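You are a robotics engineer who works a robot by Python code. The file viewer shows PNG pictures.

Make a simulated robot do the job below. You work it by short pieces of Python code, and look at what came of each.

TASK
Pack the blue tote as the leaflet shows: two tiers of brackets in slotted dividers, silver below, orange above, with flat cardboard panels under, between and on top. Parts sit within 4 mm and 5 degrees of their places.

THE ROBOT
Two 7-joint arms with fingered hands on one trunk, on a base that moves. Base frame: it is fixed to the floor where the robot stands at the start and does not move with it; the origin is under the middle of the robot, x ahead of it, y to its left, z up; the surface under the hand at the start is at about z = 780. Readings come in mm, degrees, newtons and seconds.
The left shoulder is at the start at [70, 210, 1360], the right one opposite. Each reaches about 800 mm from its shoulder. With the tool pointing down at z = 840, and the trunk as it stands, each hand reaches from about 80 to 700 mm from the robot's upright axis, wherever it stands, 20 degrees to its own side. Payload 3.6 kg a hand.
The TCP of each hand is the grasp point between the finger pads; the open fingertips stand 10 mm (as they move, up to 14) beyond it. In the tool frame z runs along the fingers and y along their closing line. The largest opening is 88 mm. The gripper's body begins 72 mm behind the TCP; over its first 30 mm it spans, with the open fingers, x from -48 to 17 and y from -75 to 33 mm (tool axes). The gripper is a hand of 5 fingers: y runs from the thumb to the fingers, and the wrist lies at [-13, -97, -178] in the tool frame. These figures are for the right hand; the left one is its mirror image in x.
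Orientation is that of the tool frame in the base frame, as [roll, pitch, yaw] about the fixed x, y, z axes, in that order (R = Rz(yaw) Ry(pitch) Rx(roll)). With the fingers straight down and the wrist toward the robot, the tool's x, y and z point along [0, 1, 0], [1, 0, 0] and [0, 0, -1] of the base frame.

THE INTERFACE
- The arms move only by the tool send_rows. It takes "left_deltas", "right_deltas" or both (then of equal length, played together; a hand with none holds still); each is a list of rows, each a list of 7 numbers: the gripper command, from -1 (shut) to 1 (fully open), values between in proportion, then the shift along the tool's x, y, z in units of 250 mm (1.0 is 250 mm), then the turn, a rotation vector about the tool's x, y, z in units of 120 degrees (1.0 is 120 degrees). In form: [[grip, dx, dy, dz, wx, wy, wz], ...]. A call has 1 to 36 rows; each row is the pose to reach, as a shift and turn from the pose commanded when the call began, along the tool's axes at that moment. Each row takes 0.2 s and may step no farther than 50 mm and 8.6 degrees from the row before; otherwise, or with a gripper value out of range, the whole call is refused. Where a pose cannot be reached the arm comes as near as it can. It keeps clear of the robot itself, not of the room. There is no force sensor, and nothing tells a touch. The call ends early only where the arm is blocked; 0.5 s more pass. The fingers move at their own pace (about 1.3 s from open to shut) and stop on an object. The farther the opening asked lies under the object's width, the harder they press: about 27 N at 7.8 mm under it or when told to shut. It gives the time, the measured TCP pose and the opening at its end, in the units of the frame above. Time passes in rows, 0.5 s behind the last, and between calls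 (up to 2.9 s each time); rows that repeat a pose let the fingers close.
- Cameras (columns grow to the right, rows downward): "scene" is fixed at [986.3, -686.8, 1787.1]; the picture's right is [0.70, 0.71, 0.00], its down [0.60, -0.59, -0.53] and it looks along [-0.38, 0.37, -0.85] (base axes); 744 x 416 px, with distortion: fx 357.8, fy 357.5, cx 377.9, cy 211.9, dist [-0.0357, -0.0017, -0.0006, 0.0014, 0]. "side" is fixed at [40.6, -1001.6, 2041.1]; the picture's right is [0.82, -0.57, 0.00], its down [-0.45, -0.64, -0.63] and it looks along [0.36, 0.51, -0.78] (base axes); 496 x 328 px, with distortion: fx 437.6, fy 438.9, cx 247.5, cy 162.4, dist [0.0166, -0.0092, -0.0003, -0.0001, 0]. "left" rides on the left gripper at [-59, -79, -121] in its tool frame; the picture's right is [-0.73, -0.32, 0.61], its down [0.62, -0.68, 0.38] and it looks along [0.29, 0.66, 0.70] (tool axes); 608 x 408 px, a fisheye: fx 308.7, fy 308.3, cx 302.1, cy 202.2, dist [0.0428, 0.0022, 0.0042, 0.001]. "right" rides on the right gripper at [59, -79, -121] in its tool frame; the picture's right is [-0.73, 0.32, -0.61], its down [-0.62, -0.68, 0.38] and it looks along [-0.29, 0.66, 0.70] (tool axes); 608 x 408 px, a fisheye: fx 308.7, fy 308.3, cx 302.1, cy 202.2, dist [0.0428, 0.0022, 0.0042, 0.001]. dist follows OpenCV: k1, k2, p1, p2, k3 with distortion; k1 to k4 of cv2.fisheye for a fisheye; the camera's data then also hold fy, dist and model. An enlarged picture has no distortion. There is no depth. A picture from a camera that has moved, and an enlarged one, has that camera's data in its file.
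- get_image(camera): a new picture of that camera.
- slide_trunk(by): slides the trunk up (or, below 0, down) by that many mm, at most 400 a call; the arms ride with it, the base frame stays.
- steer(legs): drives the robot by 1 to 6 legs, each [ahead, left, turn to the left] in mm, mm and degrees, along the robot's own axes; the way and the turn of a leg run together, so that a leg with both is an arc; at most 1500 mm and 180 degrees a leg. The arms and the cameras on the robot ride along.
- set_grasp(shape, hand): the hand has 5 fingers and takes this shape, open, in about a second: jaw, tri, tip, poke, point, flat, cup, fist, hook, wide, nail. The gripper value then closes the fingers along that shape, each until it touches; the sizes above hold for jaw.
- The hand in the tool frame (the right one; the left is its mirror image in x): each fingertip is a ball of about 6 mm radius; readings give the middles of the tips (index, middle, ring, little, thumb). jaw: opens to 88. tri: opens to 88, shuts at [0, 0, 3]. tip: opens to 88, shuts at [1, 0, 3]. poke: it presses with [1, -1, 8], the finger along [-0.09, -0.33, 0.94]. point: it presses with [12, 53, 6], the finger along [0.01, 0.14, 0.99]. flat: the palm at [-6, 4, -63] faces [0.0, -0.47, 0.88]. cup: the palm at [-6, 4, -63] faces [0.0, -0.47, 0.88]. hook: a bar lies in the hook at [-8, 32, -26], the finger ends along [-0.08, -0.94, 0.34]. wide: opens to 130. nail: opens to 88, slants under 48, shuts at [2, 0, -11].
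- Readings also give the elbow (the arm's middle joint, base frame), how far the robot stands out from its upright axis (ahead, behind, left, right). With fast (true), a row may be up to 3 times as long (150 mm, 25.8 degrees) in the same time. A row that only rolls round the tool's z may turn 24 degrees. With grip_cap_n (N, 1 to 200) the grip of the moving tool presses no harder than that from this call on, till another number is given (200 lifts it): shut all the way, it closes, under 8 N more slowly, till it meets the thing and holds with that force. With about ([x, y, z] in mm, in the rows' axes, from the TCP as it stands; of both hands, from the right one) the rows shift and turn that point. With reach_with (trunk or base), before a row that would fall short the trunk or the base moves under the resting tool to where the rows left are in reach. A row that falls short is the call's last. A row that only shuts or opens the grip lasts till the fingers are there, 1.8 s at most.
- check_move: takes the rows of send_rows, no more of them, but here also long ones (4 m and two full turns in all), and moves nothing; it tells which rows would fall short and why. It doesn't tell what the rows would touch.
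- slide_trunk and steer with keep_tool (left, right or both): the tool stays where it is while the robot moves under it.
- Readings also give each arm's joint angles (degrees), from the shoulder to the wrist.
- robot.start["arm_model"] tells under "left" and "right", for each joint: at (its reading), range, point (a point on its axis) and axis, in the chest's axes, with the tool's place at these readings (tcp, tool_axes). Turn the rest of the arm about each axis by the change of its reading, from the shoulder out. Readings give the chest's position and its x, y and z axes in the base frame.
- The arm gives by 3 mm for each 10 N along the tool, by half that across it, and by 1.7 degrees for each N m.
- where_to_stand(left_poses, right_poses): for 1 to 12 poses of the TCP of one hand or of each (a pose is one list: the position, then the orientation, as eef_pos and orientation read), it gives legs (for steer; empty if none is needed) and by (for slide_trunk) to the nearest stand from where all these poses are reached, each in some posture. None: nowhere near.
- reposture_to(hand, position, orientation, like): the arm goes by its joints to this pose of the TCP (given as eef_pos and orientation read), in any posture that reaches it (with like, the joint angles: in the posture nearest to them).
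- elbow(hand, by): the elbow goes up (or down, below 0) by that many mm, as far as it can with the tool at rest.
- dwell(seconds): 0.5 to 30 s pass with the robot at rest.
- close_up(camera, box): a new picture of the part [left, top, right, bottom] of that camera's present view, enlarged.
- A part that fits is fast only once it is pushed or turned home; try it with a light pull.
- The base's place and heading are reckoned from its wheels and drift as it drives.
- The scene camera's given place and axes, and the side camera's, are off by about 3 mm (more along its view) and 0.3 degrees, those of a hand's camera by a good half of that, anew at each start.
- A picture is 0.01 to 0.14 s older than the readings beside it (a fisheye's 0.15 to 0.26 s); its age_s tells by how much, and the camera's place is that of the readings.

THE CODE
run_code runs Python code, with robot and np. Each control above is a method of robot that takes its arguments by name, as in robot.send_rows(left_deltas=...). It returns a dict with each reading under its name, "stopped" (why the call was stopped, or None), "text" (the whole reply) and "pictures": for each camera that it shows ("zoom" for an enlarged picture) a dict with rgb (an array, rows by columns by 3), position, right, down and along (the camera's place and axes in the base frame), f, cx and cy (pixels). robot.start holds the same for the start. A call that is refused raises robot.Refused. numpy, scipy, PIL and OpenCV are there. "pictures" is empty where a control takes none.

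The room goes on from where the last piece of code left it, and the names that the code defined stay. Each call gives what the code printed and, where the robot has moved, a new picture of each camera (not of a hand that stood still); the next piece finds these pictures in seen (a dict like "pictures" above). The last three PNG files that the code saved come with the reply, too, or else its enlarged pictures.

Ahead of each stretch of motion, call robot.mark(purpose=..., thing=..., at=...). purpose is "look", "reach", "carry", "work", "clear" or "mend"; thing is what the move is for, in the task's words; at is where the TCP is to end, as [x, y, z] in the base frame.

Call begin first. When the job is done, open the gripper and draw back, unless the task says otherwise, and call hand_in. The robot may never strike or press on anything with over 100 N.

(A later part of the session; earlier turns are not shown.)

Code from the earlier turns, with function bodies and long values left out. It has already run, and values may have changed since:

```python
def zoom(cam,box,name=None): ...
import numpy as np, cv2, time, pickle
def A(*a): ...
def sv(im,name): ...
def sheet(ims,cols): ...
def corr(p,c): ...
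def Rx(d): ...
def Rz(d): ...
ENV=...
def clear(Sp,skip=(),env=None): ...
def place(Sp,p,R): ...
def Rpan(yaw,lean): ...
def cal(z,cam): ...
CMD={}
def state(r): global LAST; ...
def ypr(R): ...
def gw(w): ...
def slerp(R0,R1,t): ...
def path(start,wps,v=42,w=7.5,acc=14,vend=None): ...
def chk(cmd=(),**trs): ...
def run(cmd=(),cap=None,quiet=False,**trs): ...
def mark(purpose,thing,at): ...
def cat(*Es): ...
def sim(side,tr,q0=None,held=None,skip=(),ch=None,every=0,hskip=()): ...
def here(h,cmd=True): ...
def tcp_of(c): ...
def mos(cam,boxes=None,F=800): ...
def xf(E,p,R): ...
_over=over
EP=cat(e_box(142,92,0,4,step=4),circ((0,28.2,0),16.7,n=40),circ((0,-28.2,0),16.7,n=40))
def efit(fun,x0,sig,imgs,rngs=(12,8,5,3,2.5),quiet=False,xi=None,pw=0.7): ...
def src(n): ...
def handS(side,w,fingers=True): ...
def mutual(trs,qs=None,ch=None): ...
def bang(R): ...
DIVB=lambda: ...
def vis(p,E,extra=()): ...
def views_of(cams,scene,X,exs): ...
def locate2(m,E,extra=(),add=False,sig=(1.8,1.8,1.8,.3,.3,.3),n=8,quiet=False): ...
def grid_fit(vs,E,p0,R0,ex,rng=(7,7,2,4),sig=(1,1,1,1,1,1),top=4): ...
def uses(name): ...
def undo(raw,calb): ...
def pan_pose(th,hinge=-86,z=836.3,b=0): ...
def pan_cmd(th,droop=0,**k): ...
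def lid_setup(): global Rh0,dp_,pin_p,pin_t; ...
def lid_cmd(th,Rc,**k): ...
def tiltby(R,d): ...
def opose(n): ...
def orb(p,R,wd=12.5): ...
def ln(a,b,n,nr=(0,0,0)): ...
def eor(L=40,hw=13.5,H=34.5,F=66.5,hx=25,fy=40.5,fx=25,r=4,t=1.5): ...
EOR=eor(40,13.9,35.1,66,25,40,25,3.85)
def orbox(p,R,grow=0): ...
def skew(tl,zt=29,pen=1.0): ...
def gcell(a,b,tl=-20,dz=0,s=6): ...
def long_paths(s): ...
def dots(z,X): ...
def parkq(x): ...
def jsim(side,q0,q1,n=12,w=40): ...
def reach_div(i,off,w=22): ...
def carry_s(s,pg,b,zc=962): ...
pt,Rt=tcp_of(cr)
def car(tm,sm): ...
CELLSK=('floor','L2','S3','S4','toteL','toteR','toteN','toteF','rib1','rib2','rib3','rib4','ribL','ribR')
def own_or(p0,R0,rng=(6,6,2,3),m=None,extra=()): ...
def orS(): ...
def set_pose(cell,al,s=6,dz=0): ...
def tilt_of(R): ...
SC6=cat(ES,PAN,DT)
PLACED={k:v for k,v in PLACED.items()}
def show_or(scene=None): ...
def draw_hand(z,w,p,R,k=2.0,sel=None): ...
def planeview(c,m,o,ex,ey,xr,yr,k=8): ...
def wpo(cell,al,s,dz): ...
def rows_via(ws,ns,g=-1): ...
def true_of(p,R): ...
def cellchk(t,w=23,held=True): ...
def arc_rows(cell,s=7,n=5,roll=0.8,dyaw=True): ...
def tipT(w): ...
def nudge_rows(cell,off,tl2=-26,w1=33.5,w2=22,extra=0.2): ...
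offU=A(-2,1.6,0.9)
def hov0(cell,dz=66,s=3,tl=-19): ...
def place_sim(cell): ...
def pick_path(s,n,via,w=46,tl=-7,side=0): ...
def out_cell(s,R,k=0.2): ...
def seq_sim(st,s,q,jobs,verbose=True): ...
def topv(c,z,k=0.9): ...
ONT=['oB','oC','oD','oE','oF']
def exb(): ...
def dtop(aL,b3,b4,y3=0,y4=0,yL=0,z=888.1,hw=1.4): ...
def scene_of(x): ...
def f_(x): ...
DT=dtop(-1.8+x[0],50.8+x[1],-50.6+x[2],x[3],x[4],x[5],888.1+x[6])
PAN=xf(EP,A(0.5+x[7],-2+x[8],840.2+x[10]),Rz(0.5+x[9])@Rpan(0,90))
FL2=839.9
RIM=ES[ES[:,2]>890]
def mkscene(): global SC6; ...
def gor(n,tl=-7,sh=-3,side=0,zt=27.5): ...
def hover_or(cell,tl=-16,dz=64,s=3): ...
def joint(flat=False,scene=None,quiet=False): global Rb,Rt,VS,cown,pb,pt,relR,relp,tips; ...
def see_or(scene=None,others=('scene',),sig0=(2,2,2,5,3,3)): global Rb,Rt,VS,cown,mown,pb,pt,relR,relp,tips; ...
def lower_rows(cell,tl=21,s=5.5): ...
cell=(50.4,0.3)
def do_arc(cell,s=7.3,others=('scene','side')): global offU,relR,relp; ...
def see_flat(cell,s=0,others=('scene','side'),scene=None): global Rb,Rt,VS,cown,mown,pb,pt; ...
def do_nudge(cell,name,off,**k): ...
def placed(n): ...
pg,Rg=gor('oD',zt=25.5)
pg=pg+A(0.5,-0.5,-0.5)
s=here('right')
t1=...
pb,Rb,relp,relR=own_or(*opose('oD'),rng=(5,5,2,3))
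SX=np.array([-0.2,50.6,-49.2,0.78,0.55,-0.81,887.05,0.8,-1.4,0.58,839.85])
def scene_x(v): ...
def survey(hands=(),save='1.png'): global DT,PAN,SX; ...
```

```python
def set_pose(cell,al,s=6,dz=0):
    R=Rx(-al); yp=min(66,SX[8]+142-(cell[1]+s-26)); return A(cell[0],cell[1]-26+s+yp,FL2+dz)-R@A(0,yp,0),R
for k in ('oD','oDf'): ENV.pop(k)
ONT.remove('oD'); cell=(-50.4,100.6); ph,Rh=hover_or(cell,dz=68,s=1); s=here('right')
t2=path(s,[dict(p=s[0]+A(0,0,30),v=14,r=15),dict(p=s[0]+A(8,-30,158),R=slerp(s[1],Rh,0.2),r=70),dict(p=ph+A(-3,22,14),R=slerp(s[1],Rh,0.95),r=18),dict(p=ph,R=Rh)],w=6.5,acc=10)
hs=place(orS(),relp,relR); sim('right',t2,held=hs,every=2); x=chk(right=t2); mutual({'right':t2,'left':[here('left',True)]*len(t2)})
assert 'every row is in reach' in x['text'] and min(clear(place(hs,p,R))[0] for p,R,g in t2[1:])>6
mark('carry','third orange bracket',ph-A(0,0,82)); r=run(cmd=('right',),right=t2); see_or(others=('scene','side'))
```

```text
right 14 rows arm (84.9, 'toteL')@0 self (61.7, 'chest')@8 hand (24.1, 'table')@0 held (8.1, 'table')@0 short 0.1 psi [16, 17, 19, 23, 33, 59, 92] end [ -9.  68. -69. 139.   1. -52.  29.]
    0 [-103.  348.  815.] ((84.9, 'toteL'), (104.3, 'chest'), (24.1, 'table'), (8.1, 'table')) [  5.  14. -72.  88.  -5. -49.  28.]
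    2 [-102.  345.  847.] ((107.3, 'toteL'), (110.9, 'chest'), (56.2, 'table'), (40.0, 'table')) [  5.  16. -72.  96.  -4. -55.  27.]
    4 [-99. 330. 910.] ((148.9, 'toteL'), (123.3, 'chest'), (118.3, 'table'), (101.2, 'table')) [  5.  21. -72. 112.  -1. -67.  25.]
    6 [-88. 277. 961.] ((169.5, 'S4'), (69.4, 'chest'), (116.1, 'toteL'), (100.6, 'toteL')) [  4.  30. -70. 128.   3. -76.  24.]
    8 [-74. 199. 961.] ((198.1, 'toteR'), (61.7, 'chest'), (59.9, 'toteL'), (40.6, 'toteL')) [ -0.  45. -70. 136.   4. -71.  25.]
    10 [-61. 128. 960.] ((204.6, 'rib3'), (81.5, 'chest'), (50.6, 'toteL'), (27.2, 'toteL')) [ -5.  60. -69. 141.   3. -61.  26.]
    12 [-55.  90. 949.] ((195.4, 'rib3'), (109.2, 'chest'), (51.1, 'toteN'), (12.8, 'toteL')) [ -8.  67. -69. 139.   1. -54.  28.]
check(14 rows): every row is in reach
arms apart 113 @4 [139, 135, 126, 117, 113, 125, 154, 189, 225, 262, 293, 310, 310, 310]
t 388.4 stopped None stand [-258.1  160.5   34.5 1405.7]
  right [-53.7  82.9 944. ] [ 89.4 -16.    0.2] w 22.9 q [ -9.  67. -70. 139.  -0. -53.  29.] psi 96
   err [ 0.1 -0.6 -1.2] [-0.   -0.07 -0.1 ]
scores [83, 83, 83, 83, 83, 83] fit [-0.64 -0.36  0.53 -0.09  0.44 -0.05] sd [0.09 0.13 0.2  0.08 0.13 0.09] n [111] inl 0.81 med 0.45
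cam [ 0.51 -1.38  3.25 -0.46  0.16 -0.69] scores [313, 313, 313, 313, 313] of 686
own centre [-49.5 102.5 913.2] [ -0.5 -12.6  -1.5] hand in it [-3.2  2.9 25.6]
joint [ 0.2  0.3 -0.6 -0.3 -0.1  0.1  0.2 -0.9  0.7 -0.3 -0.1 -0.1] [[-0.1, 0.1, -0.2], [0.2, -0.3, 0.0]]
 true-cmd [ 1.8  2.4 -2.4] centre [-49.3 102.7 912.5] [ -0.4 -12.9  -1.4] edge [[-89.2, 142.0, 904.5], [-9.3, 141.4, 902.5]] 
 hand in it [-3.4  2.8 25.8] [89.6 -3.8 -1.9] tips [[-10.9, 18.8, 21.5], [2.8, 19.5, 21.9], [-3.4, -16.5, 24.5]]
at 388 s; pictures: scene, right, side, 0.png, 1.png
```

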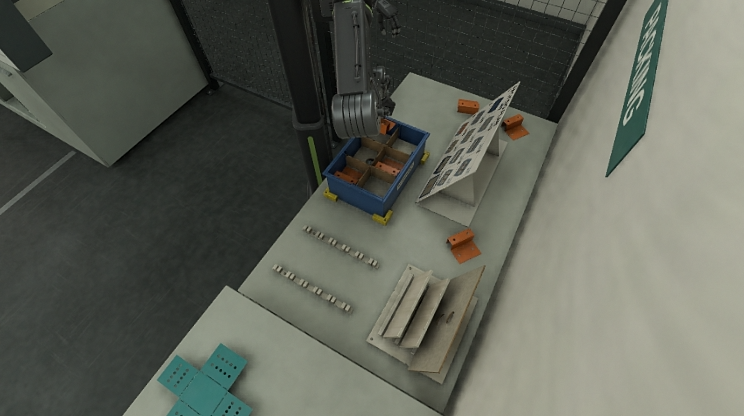

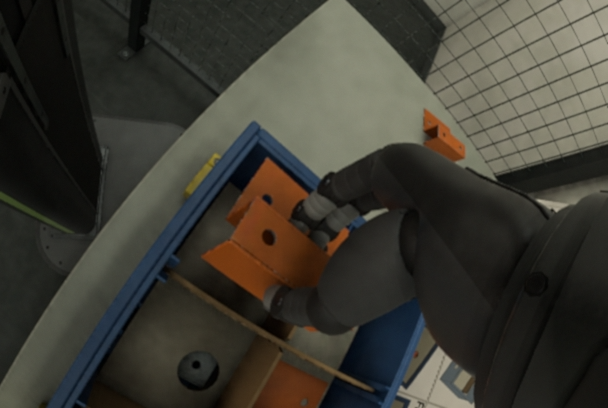

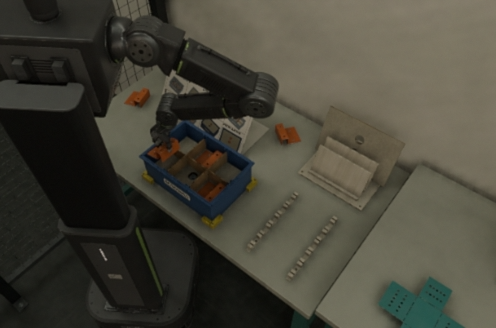

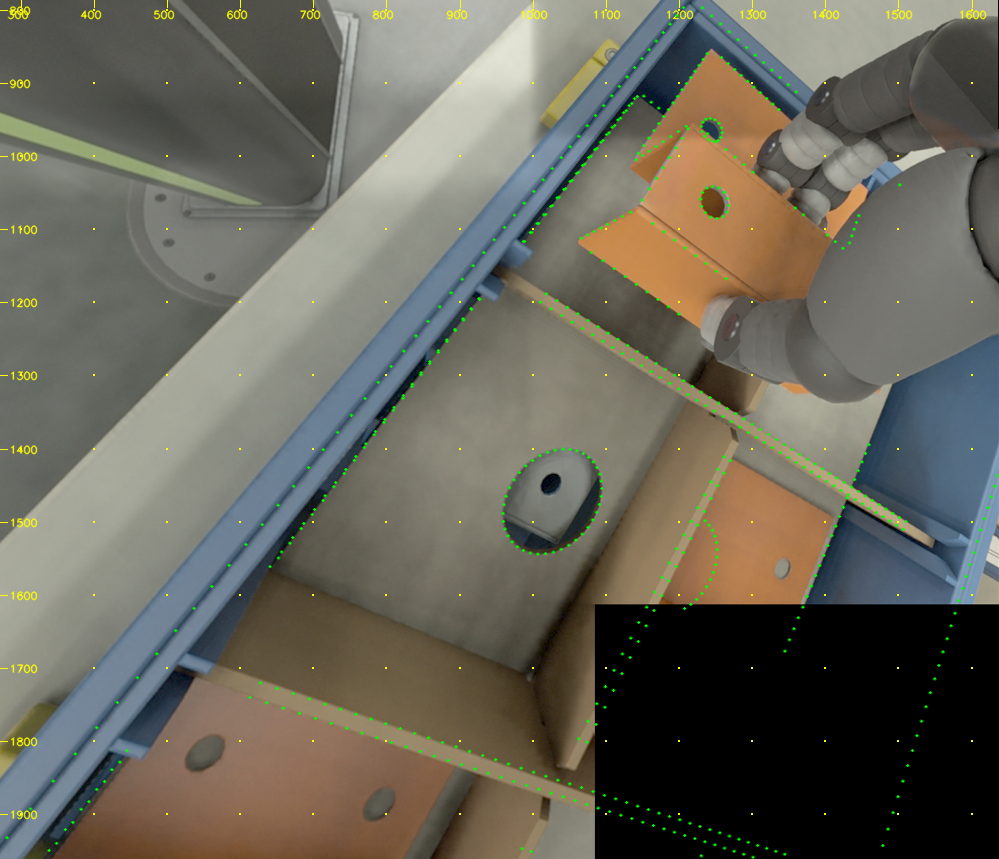

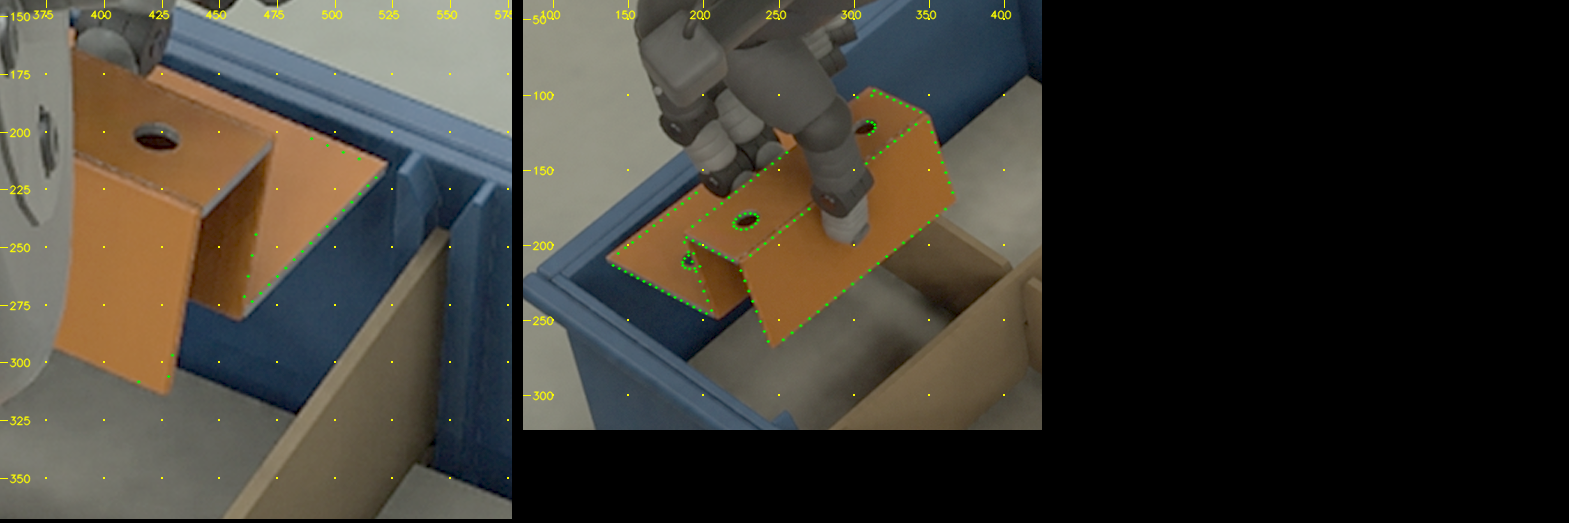

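```python
cell=(-50.7,100.6); t=lower_rows(cell,s=5); print([x[0].round(1).tolist() for x in t],ypr(t[-1][1]).round(1)); cellchk(t); sim('right',t); x=chk(right=t)
```

```text
[[-55.8, 85.5, 939.1], [-55.8, 86.7, 926.6], [-55.8, 87.5, 914.0], [-55.8, 88.3, 901.4], [-55.8, 89.7, 890.0], [-55.8, 90.2, 886.6]] [ 89.5 -20.3  -1.2]
hand [(40.6, 'toteN'), (31.4, 'toteL'), (20.1, 'toteL'), (10.0, 'toteL'), (5.0, 'toteL'), (4.6, 'toteL')]
held [(3.5, 'ribL'), (3.5, 'ribL'), (3.2, 'ribL'), (3.0, 'ribL'), (2.7, 'ribL'), (2.7, 'ribL')]
right 6 rows arm (136.2, 'rib3')@5 self (111.3, 'chest')@0 hand (15.3, 'toteL')@5 held - short 0.0 psi [83, 76, 73, 71, 70, 69] end [ -7.  57. -71. 126.   1. -54.  25.]
check(6 rows): every row is in reach
at 388 s; pictures: scene, side
```

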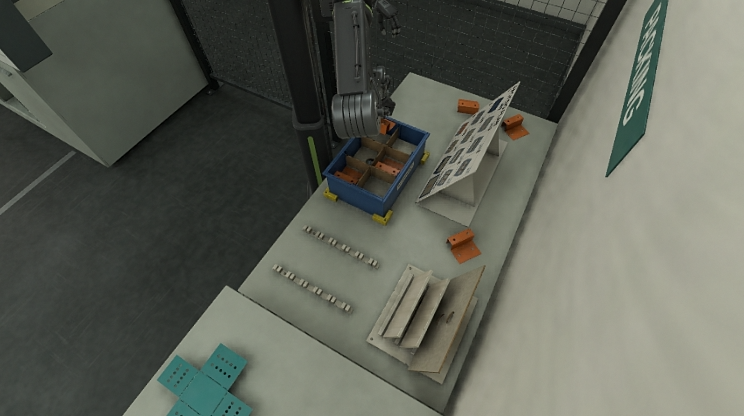

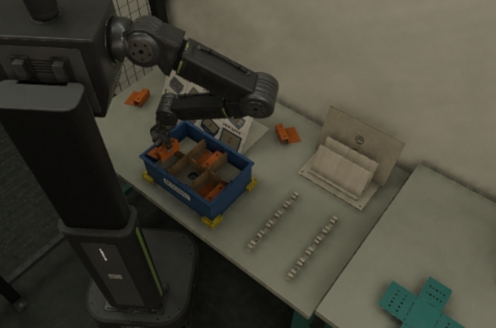

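```python
r=run(cmd=('right',),right=t); see_or(others=('scene','side'),sig0=(1.5,1.5,2,3,2,2))
```

```text
t 390.0 stopped None stand [-258.1  160.5   34.5 1405.8]
  right [-55.8  91.6 885.5] [ 89.5 -20.1  -1.3] w 22.9 q [ -6.  58. -73. 126.   0. -54.  26.] psi 69
   err [ 0.   1.4 -1.1] [ 0.16 -0.03 -0.03]
scores [82, 82, 82, 82, 81, 81] fit [-0.24 -0.16  0.27 -0.16  0.15  0.16] sd [0.09 0.14 0.2  0.08 0.13 0.11] n [107] inl 0.79 med 0.42
cam [ 2.37 -1.7   2.06 -0.26 -0.03 -0.61] scores [160, 160, 160, 160, 142] of 572
own centre [-50.7 107.8 855. ] [  0.4 -17.   -0.2] hand in it [-3.4  2.7 25.7]
joint [ 0.3 -0.1 -1.6 -0.1 -0.1 -0.1 -0.6 -0.6  1.3 -0.3  0.  -0.2] [[-0.2, -0.1, -0.0], [0.1, -0.4, 0.2]]
 true-cmd [ 2.1  2.8 -1.6] centre [-50.4 107.6 853.3] [  0.3 -17.1  -0.1] edge [[-90.6, 145.7, 841.6], [-10.6, 146.1, 841.5]] 
 hand in it [-3.5  2.6 26. ] [89.4 -3.8 -1.8] tips [[-10.9, 18.7, 21.7], [2.8, 19.4, 22.1], [-3.6, -16.6, 24.7]]
at 390 s; pictures: scene, right, side, 0.png, 1.png
```

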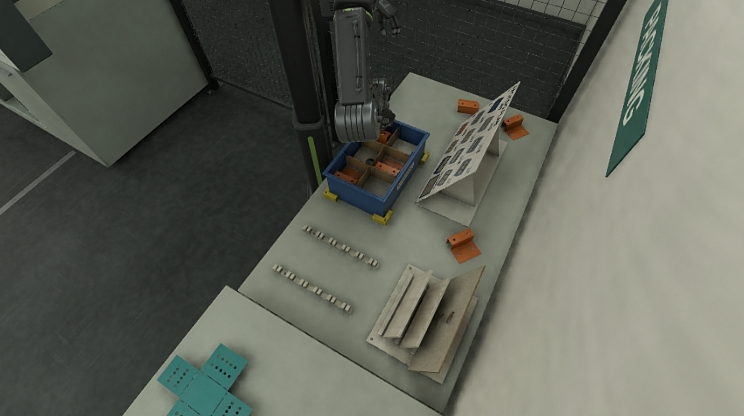

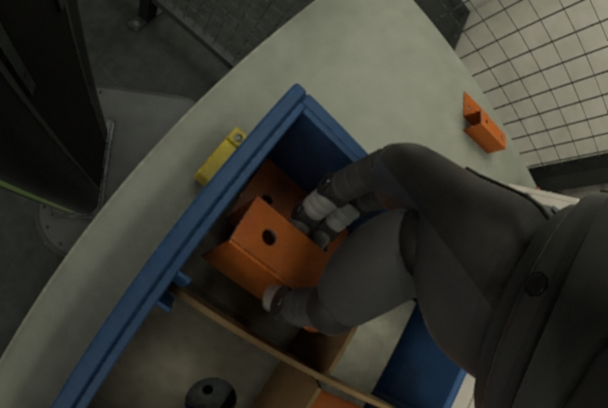

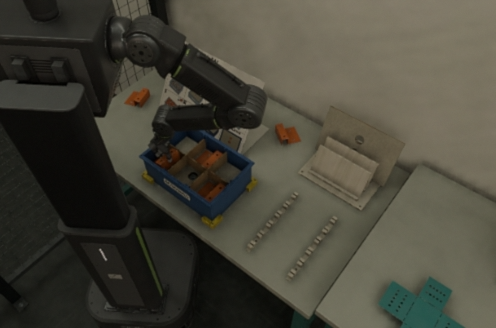

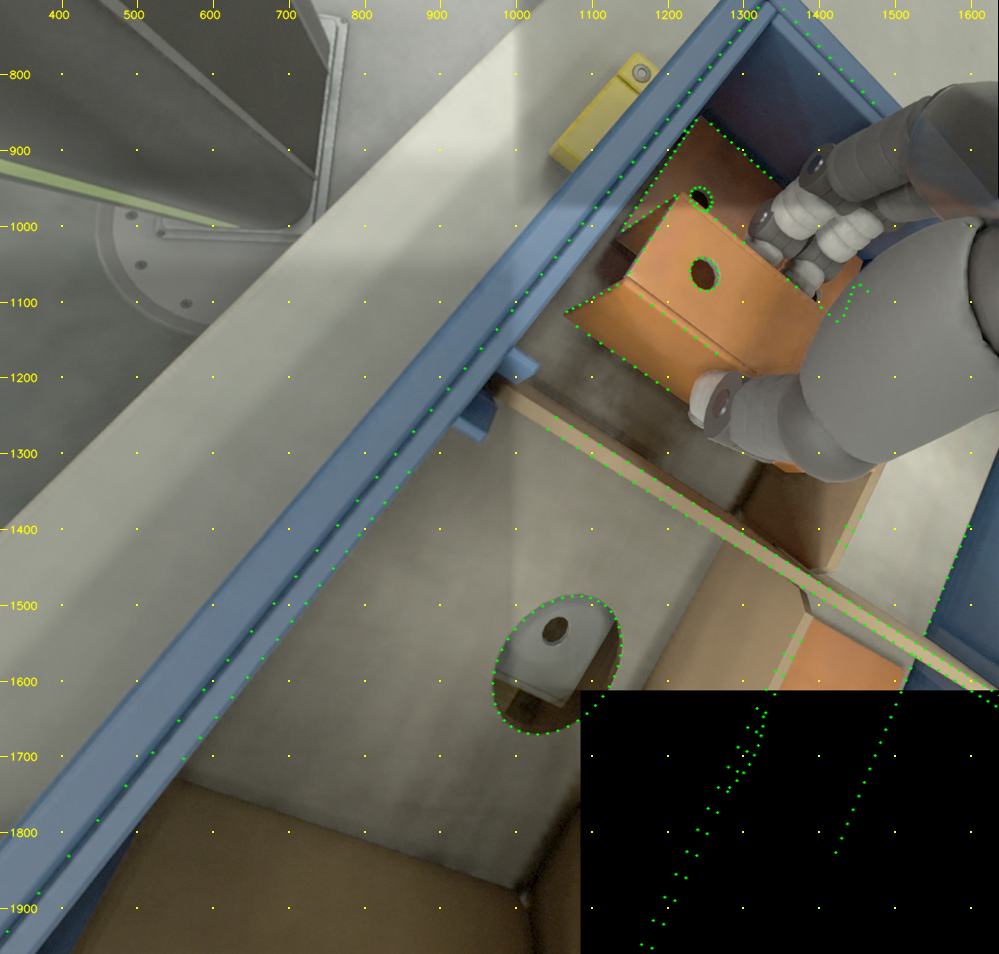

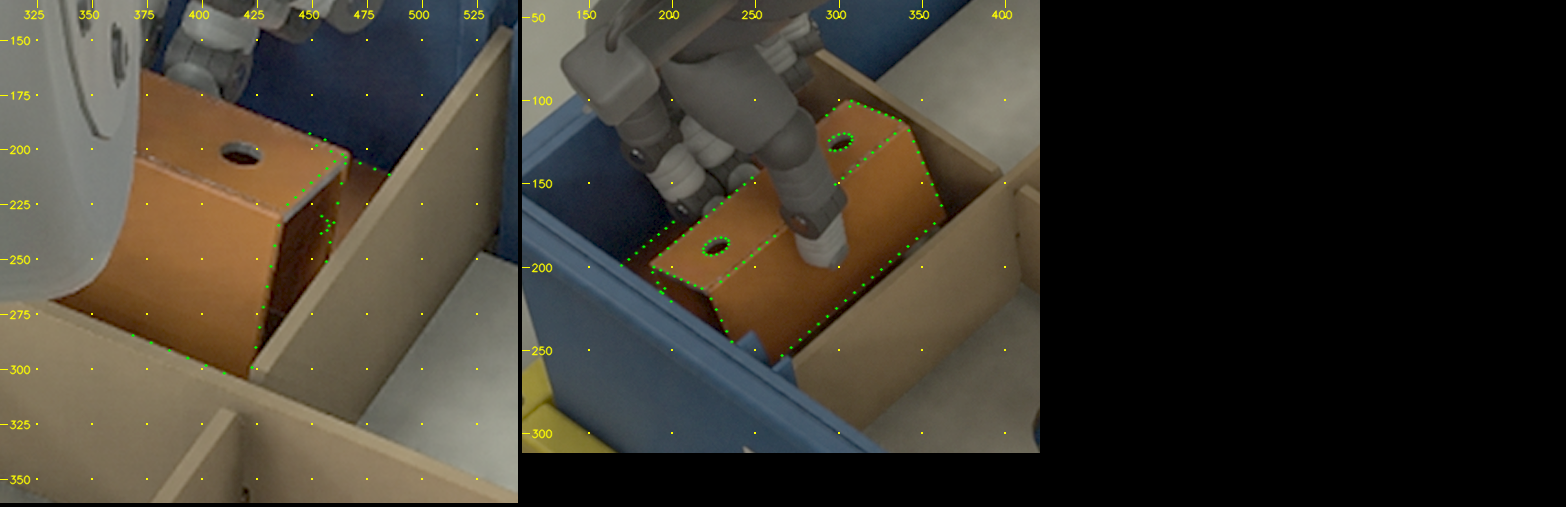

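```python
cell=(-50.5,100.6); do_arc(cell,6.3)
```

```text
[[-56.1, 90.9, 883.8], [-56.1, 87.3, 877.1], [-56.1, 84.5, 872.2], [-56.1, 82.2, 867.3], [-56.1, 80.9, 863.9], [-56.1, 80.3, 862.4]] [ 89.2 -20.3  -1.3]
hand [(2.8, 'toteL'), (6.4, 'toteL'), (9.2, 'toteL'), (8.0, 'S3'), (5.8, 'floor'), (4.3, 'floor')]
right 6 rows arm (112.1, 'rib3')@5 self (132.4, 'col')@3 hand (10.4, 'floor')@5 held - short 0.1 psi [69, 72, 74, 76, 78, 78] end [ -7.  57. -73. 121.  -1. -50.  26.]
t 391.5 stopped None stand [-258.1  160.5   34.5 1405.8]
  right [-55.2  80.7 864.3] [ 89.3 -19.7  -1.5] w 22.0 q [ -8.  57. -73. 122.  -2. -49.  27.] psi 79
   err [0.8 0.3 2. ] [ 0.56 -0.16  0.15]
scores [69, 69, 68, 68, 68, 54] fit [-0.41 -0.25  0.4  -0.33  0.42 -0.22] sd [0.13 0.1  0.23 0.09 0.18 0.13] n [81] inl 0.93 med 0.31
cam [ 2.57 -0.6   0.47 -0.14  0.2  -0.84] scores [130, 130, 130, 102, 101] of 522
own centre [-50.  103.  839.9] [-0.7 -1.8  0.5] hand in it [-3.1  4.6 23.2]
joint [ 0.2 -0.1 -0.5 -0.  -0.1 -0.3 -0.1 -0.2  0.4 -0.1 -0.  -0.1] [[-0.2, -0.0, 0.2], [0.4, -0.2, -0.1]]
 true-cmd [2.7 2.1 1. ] centre [-49.6 102.9 839.4] [-1.  -1.8  0.6] edge [[-88.9, 143.5, 837.7], [-8.9, 142.2, 838.5]] 
 hand in it [-3.2  4.7 23.4] [ 90.8 -18.8  -1.4] tips [[-11.0, 18.9, 15.2], [3.9, 18.9, 17.4], [-3.2, -17.4, 28.0]]
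at 391 s; pictures: scene, right, side, 0.png, 1.png
```

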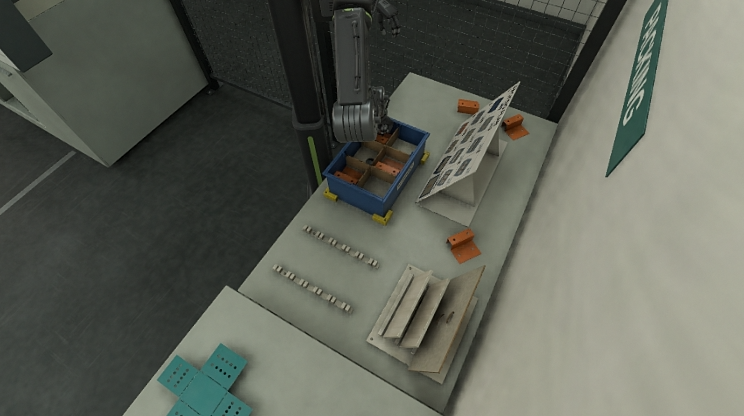

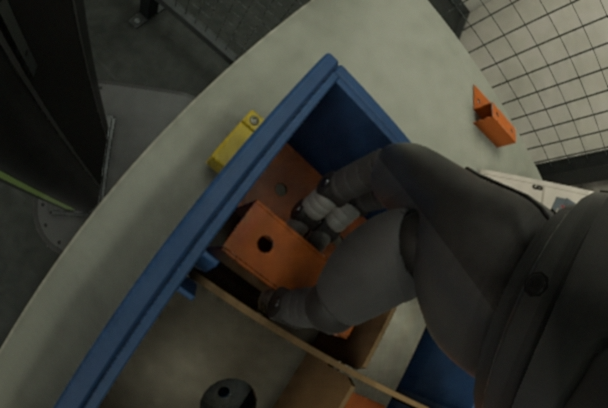

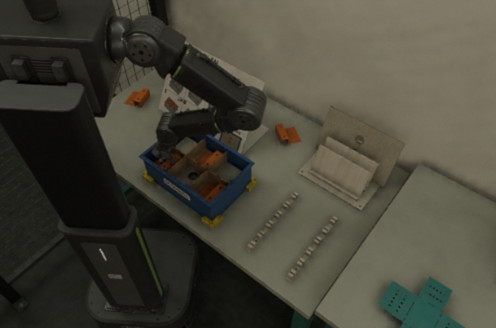

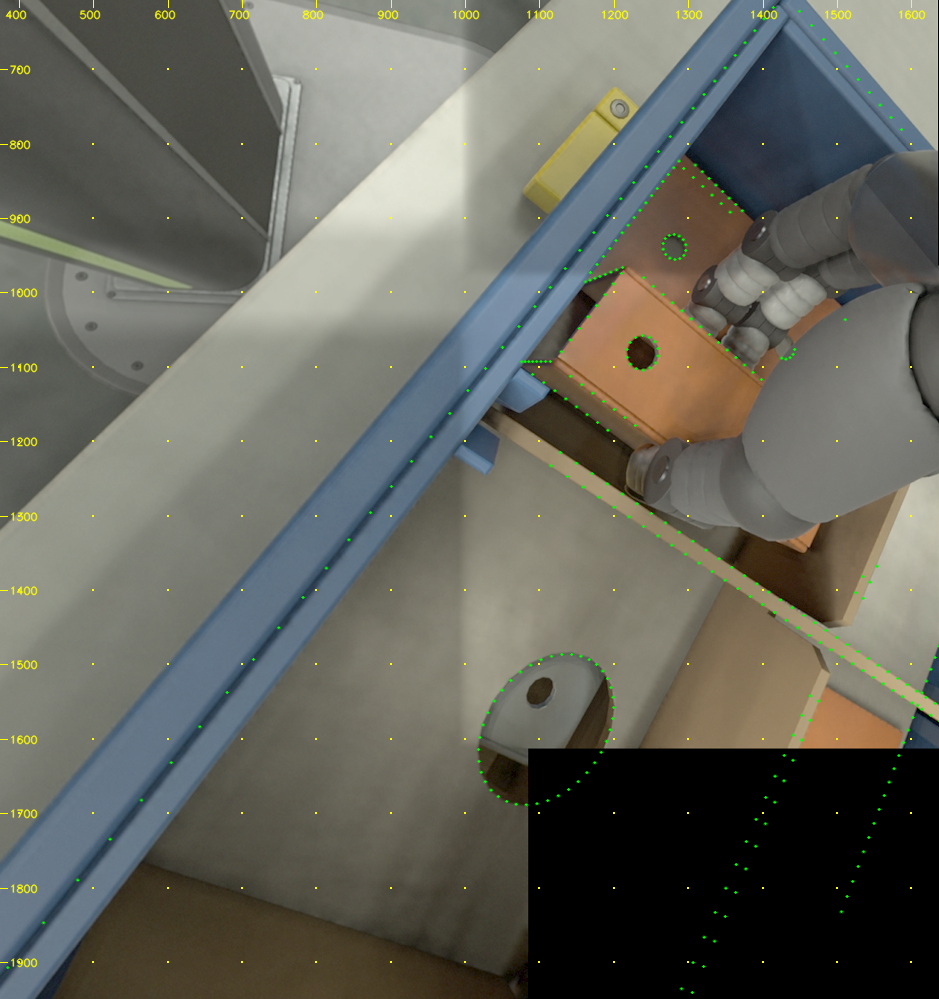

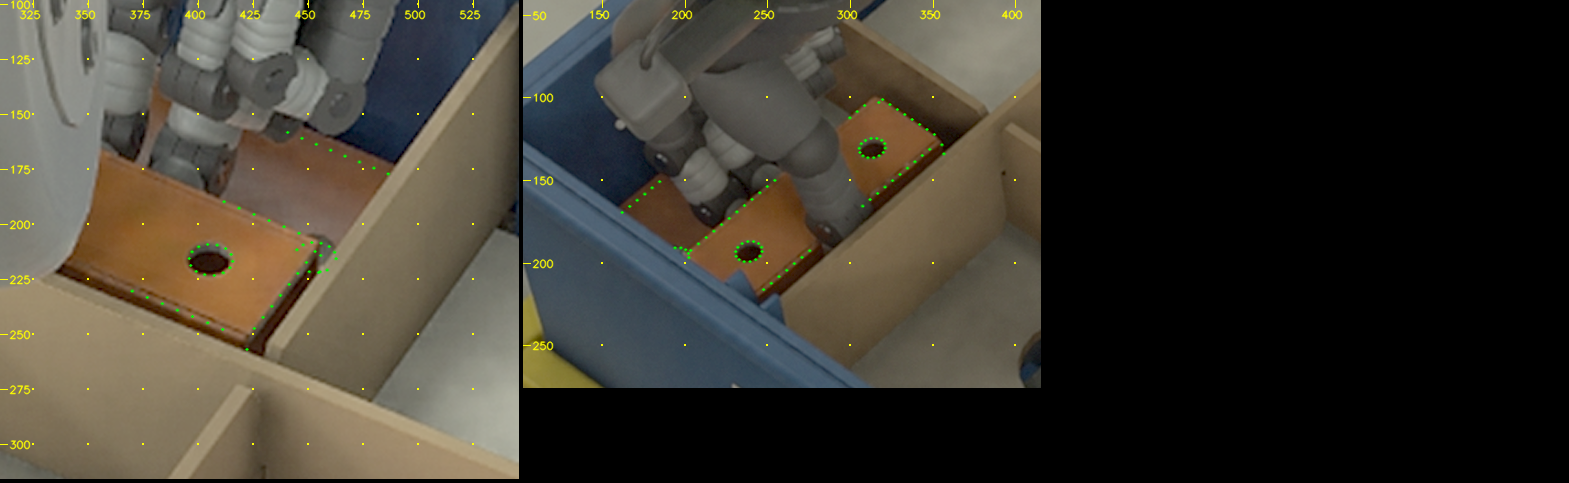

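```python
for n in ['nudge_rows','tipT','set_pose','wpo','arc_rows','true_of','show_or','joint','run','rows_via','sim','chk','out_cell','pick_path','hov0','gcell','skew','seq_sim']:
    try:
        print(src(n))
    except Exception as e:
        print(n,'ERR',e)
print(cell,offU,pt,CMD['right'][0])
see_or(others=('scene','side'),sig0=(1,1,1,1.5,1,1))
```

```text
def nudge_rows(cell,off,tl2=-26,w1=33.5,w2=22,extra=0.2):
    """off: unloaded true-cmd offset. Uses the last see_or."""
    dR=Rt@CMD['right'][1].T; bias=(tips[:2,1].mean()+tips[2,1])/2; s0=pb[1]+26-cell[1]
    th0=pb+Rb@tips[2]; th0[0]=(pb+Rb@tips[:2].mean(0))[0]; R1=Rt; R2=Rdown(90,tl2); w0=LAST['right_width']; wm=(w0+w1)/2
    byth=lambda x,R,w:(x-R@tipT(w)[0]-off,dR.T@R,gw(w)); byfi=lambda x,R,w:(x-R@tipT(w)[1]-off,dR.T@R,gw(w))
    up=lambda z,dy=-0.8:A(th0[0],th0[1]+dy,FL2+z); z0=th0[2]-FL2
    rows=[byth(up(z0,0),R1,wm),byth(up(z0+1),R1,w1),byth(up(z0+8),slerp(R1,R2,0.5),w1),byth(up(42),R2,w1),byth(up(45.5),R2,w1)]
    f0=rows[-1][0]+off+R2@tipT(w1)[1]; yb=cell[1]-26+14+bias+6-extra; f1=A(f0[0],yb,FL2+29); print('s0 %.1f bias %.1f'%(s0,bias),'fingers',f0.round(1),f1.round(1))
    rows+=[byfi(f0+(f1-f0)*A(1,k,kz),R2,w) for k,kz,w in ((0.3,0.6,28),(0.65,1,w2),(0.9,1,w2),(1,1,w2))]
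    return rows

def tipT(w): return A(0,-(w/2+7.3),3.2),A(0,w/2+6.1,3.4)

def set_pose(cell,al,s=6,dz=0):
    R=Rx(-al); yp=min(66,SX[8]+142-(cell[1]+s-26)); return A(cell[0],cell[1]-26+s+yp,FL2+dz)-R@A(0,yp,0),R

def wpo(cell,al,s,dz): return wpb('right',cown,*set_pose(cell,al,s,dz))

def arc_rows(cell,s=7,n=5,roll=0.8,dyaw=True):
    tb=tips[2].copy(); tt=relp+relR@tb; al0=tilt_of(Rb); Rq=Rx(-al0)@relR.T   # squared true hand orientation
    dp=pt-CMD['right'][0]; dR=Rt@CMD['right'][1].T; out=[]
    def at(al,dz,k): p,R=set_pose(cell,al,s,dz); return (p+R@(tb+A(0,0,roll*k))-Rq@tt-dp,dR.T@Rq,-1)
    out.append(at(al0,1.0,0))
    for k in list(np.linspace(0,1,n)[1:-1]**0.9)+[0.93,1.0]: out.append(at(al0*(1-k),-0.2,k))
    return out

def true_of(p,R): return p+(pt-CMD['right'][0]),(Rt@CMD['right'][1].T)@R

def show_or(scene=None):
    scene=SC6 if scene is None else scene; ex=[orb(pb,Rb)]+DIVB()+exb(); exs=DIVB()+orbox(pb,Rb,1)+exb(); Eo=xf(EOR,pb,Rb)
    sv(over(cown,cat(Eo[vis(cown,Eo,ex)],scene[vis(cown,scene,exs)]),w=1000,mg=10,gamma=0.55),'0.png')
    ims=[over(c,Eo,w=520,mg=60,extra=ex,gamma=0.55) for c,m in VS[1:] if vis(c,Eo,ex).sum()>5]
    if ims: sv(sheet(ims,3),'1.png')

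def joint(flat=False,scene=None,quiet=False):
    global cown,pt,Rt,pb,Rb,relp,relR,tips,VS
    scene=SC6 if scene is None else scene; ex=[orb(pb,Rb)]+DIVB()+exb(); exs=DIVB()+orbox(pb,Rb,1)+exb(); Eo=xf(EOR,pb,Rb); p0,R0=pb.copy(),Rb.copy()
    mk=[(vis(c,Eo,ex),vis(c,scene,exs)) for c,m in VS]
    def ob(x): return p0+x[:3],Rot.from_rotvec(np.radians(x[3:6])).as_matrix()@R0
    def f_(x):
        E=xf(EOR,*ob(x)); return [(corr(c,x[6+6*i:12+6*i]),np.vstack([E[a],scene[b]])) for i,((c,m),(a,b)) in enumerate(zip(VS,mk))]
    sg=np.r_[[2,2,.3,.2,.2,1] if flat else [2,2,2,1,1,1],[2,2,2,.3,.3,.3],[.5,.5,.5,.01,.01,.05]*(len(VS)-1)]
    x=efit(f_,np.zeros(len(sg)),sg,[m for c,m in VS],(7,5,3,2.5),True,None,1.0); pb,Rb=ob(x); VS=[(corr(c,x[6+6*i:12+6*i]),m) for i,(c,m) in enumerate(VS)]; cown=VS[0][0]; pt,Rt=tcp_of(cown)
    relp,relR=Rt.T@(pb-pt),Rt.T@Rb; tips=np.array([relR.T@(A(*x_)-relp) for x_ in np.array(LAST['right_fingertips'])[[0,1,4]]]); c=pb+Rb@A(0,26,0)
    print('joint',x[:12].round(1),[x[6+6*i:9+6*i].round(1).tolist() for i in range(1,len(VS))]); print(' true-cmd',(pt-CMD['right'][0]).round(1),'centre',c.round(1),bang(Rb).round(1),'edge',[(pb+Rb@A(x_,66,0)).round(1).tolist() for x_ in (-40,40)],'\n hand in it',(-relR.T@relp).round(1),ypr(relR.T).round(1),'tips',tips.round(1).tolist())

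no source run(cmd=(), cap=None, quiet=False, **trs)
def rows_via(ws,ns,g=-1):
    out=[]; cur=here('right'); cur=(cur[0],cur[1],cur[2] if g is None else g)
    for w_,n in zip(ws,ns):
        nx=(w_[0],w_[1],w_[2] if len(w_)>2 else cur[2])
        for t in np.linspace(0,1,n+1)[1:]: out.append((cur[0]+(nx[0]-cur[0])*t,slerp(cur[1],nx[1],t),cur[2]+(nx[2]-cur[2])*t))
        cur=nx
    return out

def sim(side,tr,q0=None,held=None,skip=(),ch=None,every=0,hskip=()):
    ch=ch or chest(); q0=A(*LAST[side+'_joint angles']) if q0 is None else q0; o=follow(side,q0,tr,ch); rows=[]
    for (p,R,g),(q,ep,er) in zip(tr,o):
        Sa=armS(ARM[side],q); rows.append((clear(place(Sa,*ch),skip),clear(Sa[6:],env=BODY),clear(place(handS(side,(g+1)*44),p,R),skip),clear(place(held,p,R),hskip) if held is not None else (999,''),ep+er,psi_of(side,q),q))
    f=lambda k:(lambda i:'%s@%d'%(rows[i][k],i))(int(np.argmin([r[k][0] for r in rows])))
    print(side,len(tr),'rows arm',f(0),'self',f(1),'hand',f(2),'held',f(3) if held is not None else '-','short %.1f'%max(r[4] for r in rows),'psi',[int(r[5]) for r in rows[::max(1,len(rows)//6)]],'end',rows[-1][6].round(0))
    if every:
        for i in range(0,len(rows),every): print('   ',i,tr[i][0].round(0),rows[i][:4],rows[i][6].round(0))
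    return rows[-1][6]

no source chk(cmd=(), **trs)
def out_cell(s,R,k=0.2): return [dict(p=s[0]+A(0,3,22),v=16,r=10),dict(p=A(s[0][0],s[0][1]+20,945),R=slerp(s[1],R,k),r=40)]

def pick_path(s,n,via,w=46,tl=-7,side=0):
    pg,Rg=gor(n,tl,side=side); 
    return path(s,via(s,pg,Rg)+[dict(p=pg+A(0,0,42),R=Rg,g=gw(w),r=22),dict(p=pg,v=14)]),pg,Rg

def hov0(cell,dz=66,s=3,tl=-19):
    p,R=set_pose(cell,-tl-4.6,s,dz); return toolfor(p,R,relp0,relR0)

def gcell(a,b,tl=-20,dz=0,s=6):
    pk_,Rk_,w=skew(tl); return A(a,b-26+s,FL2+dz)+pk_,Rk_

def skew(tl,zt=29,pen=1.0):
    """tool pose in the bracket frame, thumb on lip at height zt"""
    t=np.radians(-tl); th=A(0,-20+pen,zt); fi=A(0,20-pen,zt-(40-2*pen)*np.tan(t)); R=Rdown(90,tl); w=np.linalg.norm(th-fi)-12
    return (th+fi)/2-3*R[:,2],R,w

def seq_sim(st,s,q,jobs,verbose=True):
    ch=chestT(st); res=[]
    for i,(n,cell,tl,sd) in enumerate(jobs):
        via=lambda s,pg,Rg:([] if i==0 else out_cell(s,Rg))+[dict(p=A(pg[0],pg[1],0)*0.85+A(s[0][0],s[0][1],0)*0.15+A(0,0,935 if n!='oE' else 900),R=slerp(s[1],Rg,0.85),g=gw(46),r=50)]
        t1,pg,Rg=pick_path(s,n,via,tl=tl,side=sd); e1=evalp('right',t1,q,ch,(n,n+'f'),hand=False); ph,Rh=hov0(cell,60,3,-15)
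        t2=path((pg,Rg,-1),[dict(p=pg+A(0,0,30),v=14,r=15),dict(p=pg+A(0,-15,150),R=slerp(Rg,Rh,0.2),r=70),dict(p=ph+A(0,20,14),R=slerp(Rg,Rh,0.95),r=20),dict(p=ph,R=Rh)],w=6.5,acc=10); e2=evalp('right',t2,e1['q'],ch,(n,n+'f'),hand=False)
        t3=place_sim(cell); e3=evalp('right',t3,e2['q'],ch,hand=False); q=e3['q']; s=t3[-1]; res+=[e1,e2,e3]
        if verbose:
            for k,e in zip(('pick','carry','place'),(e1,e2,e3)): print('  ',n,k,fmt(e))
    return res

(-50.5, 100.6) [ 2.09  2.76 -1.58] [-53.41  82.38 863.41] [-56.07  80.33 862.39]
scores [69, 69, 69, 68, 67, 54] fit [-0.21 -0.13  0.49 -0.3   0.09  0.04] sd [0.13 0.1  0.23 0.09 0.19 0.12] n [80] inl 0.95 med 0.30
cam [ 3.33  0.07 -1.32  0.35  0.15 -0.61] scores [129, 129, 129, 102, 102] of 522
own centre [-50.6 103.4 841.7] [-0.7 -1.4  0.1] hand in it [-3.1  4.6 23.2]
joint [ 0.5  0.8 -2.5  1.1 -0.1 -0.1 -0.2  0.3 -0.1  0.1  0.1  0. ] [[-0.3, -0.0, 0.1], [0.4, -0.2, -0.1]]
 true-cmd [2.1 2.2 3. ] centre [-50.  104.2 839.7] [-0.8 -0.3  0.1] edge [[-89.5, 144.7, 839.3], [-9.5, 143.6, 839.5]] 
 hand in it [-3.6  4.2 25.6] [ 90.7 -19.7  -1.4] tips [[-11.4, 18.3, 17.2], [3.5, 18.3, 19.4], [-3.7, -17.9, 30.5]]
at 391 s; pictures: 0.png, 1.png
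```

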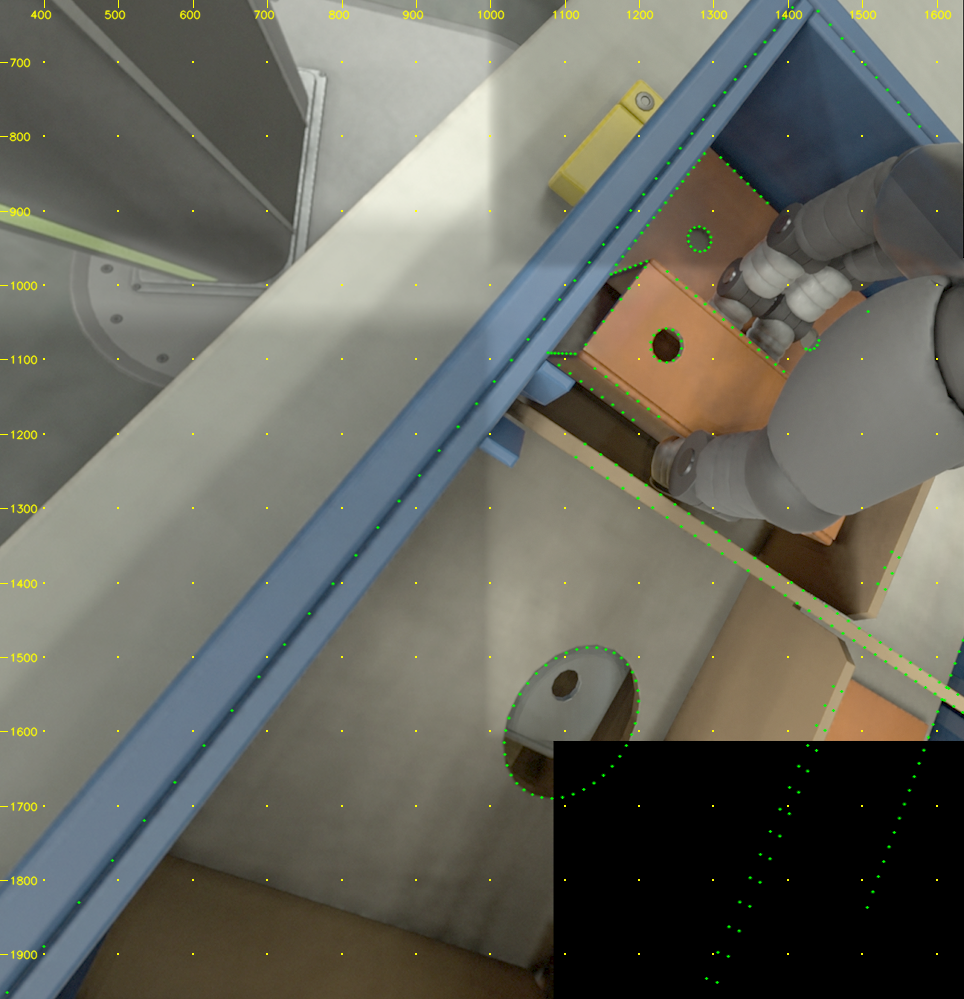

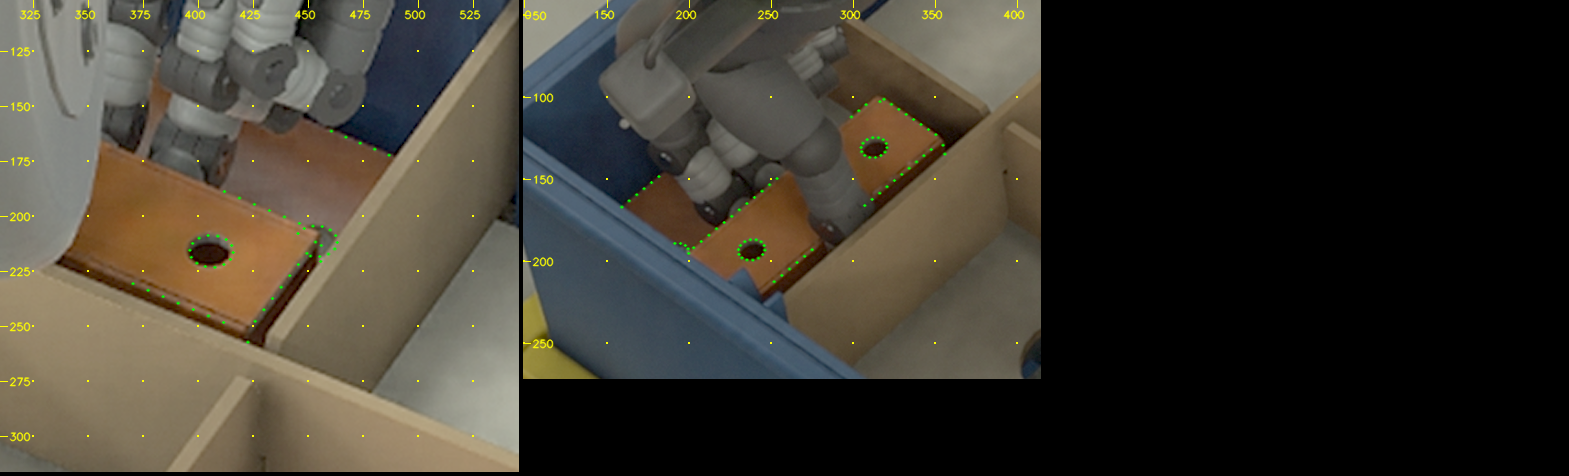

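```python
off=A(2.2,2.5,-0.5)
t=nudge_rows(cell,off,extra=0)
for p,R,g in t: w=(g+1)*44; print(p.round(1),round(w,1),ypr(R).round(1),'thumb',(p+off+R@tipT(w)[0]).round(1),'fing',(p+off+R@tipT(w)[1]).round(1))
print(CMD['right'][0],ypr(CMD['right'][1]))
sim('right',t)
e={k:v for k,v in ENV.items() if k in CELLSK}
print([clear(place(handS('right',(g+1)*44),p+off,R),env=e) for p,R,g in t])
print(LAST['right_fingertips'], LAST['right_width'])
```

```text
s0 3.6 bias 0.2 fingers [-54.1 101.8 864.7] [-54.1  94.8 868.9]
[-56.4  79.  866.7] 27.8 [ 89.2 -20.3  -1.3] thumb [-54.4  60.5 870.5] fing [-53.9  99.1 856.1]
[-56.4  80.9 866.7] 33.5 [ 89.2 -20.3  -1.3] thumb [-54.4  59.7 871.5] fing [-53.8 103.7 855.1]
[-56.3  80.6 872.5] 33.5 [ 89.3 -23.3  -0.6] thumb [-54.4  59.8 878.5] fing [-53.9 102.8 859.8]
[-56.3  80.2 874.7] 33.5 [ 89.4 -26.3   0.2] thumb [-54.4  59.8 882. ] fing [-53.9 101.7 861.1]
[-56.3  80.2 878.2] 33.5 [ 89.4 -26.3   0.2] thumb [-54.4  59.8 885.5] fing [-53.9 101.7 864.6]
[-56.3  80.6 879.6] 28.0 [ 89.4 -26.3   0.2] thumb [-54.4  62.6 885.6] fing [-54.   99.6 867.1]
[-56.3  80.9 880. ] 22.0 [ 89.4 -26.3   0.2] thumb [-54.3  65.5 884.7] fing [-54.   97.2 868.8]
[-56.3  79.1 880. ] 22.0 [ 89.4 -26.3   0.2] thumb [-54.3  63.8 884.7] fing [-54.   95.4 868.8]
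[-56.3  78.4 880. ] 22.0 [ 89.4 -26.3   0.2] thumb [-54.3  63.1 884.7] fing [-54.   94.8 868.8]
[-56.07  80.33 862.39] [ 89.24 -20.25  -1.32]
right 9 rows arm (116.3, 'rib3')@0 self (132.1, 'col')@0 hand (-0.1, 'S3')@1 held - short 0.1 psi [79, 77, 71, 66, 66, 66, 66, 67, 67] end [ -4.  56. -73. 125.   7. -59.  24.]
[(3.2, 'S3'), (2.4, 'S3'), (2.4, 'S3'), (2.4, 'S3'), (2.4, 'S3'), (5.3, 'S3'), (8.2, 'S3'), (6.4, 'S3'), (5.7, 'S3')]
[[7.7, 16.2, 3.0], [-7.3, 15.3, 1.3], [-20.6, -4.3, -55.4], [-30.4, -5.3, -58.6], [0.4, -22.4, 2.8]] 22.0
at 391 s; pictures: none, as the robot has not moved
```

```python
do_nudge(cell,'third orange bracket',off,extra=0)
```

```text
s0 3.6 bias 0.2 fingers [-54.1 101.8 864.7] [-54.1  94.8 868.9]
[-56.4  79.  866.7] 27.8 thumb [-54.4  60.5 870.5] fing [-53.9  99.1 856.1]
[-56.4  80.9 866.7] 33.5 thumb [-54.4  59.7 871.5] fing [-53.8 103.7 855.1]
[-56.3  80.6 872.5] 33.5 thumb [-54.4  59.8 878.5] fing [-53.9 102.8 859.8]
[-56.3  80.2 874.7] 33.5 thumb [-54.4  59.8 882. ] fing [-53.9 101.7 861.1]
[-56.3  80.2 878.2] 33.5 thumb [-54.4  59.8 885.5] fing [-53.9 101.7 864.6]
[-56.3  80.6 879.6] 28.0 thumb [-54.4  62.6 885.6] fing [-54.   99.6 867.1]
[-56.3  80.9 880. ] 22.0 thumb [-54.3  65.5 884.7] fing [-54.   97.2 868.8]
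[-56.3  79.1 880. ] 22.0 thumb [-54.3  63.8 884.7] fing [-54.   95.4 868.8]
[-56.3  78.4 880. ] 22.0 thumb [-54.3  63.1 884.7] fing [-54.   94.8 868.8]
right 9 rows arm (116.3, 'rib3')@0 self (132.1, 'col')@0 hand (-0.1, 'S3')@1 held - short 0.1 psi [79, 77, 71, 66, 66, 66, 66, 67, 67] end [ -4.  56. -73. 125.   7. -59.  24.]
check(9 rows): every row is in reach
t 393.9 stopped None stand [-258.1  160.5   34.5 1405.8]
  right [-55.7  80.2 880.6] [ 89.5 -26.3   0.2] w 21.9 q [ -4.  56. -73. 125.   6. -60.  24.] psi 66
   err [0.6 1.8 0.7] [-0.04  0.02  0.14]
cam [ 1.3  -0.17  1.56  0.37  0.34 -0.66] scores [206, 166, 165, 155, 142] of 608
grid [81, 81, 72, 63]
  view right centre [-51.3 100.  841. ] [ 0.1  0.4 -0.1]
grid [18, 17, 17, 16]
  view scene centre [-50.6 100.4 840. ] [0.2 0.1 0. ]
grid [69, 69, 69, 69]
  view side centre [-50.6 100.4 840. ] [-0.3  0.4  0. ]
joint [-0.3 -0.4  0.5  0.4  0.1 -0.   0.  -0.2  0.2 -0.1 -0.   0. ] [[-0.2, -0.2, 0.4], [0.1, -0.3, 0.2]]
 true-cmd [ 1.8  2.8 -0.7] centre [-51.1 100.  840.6] [ 0.1  0.4 -0.1] edge [[-91.2, 139.9, 840.9], [-11.2, 140.1, 840.8]] 
 hand in it [-3.5  7.5 38.8] [ 89.8 -26.4  -0.2] tips [[-10.7, 20.9, 28.8], [2.9, 21.9, 29.2], [-3.7, -9.9, 43.8]]
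OFF [-0.6 -0.6] [ 0.1  0.4 -0.1]
at 394 s; pictures: scene, right, side, 0.png, 1.png
```

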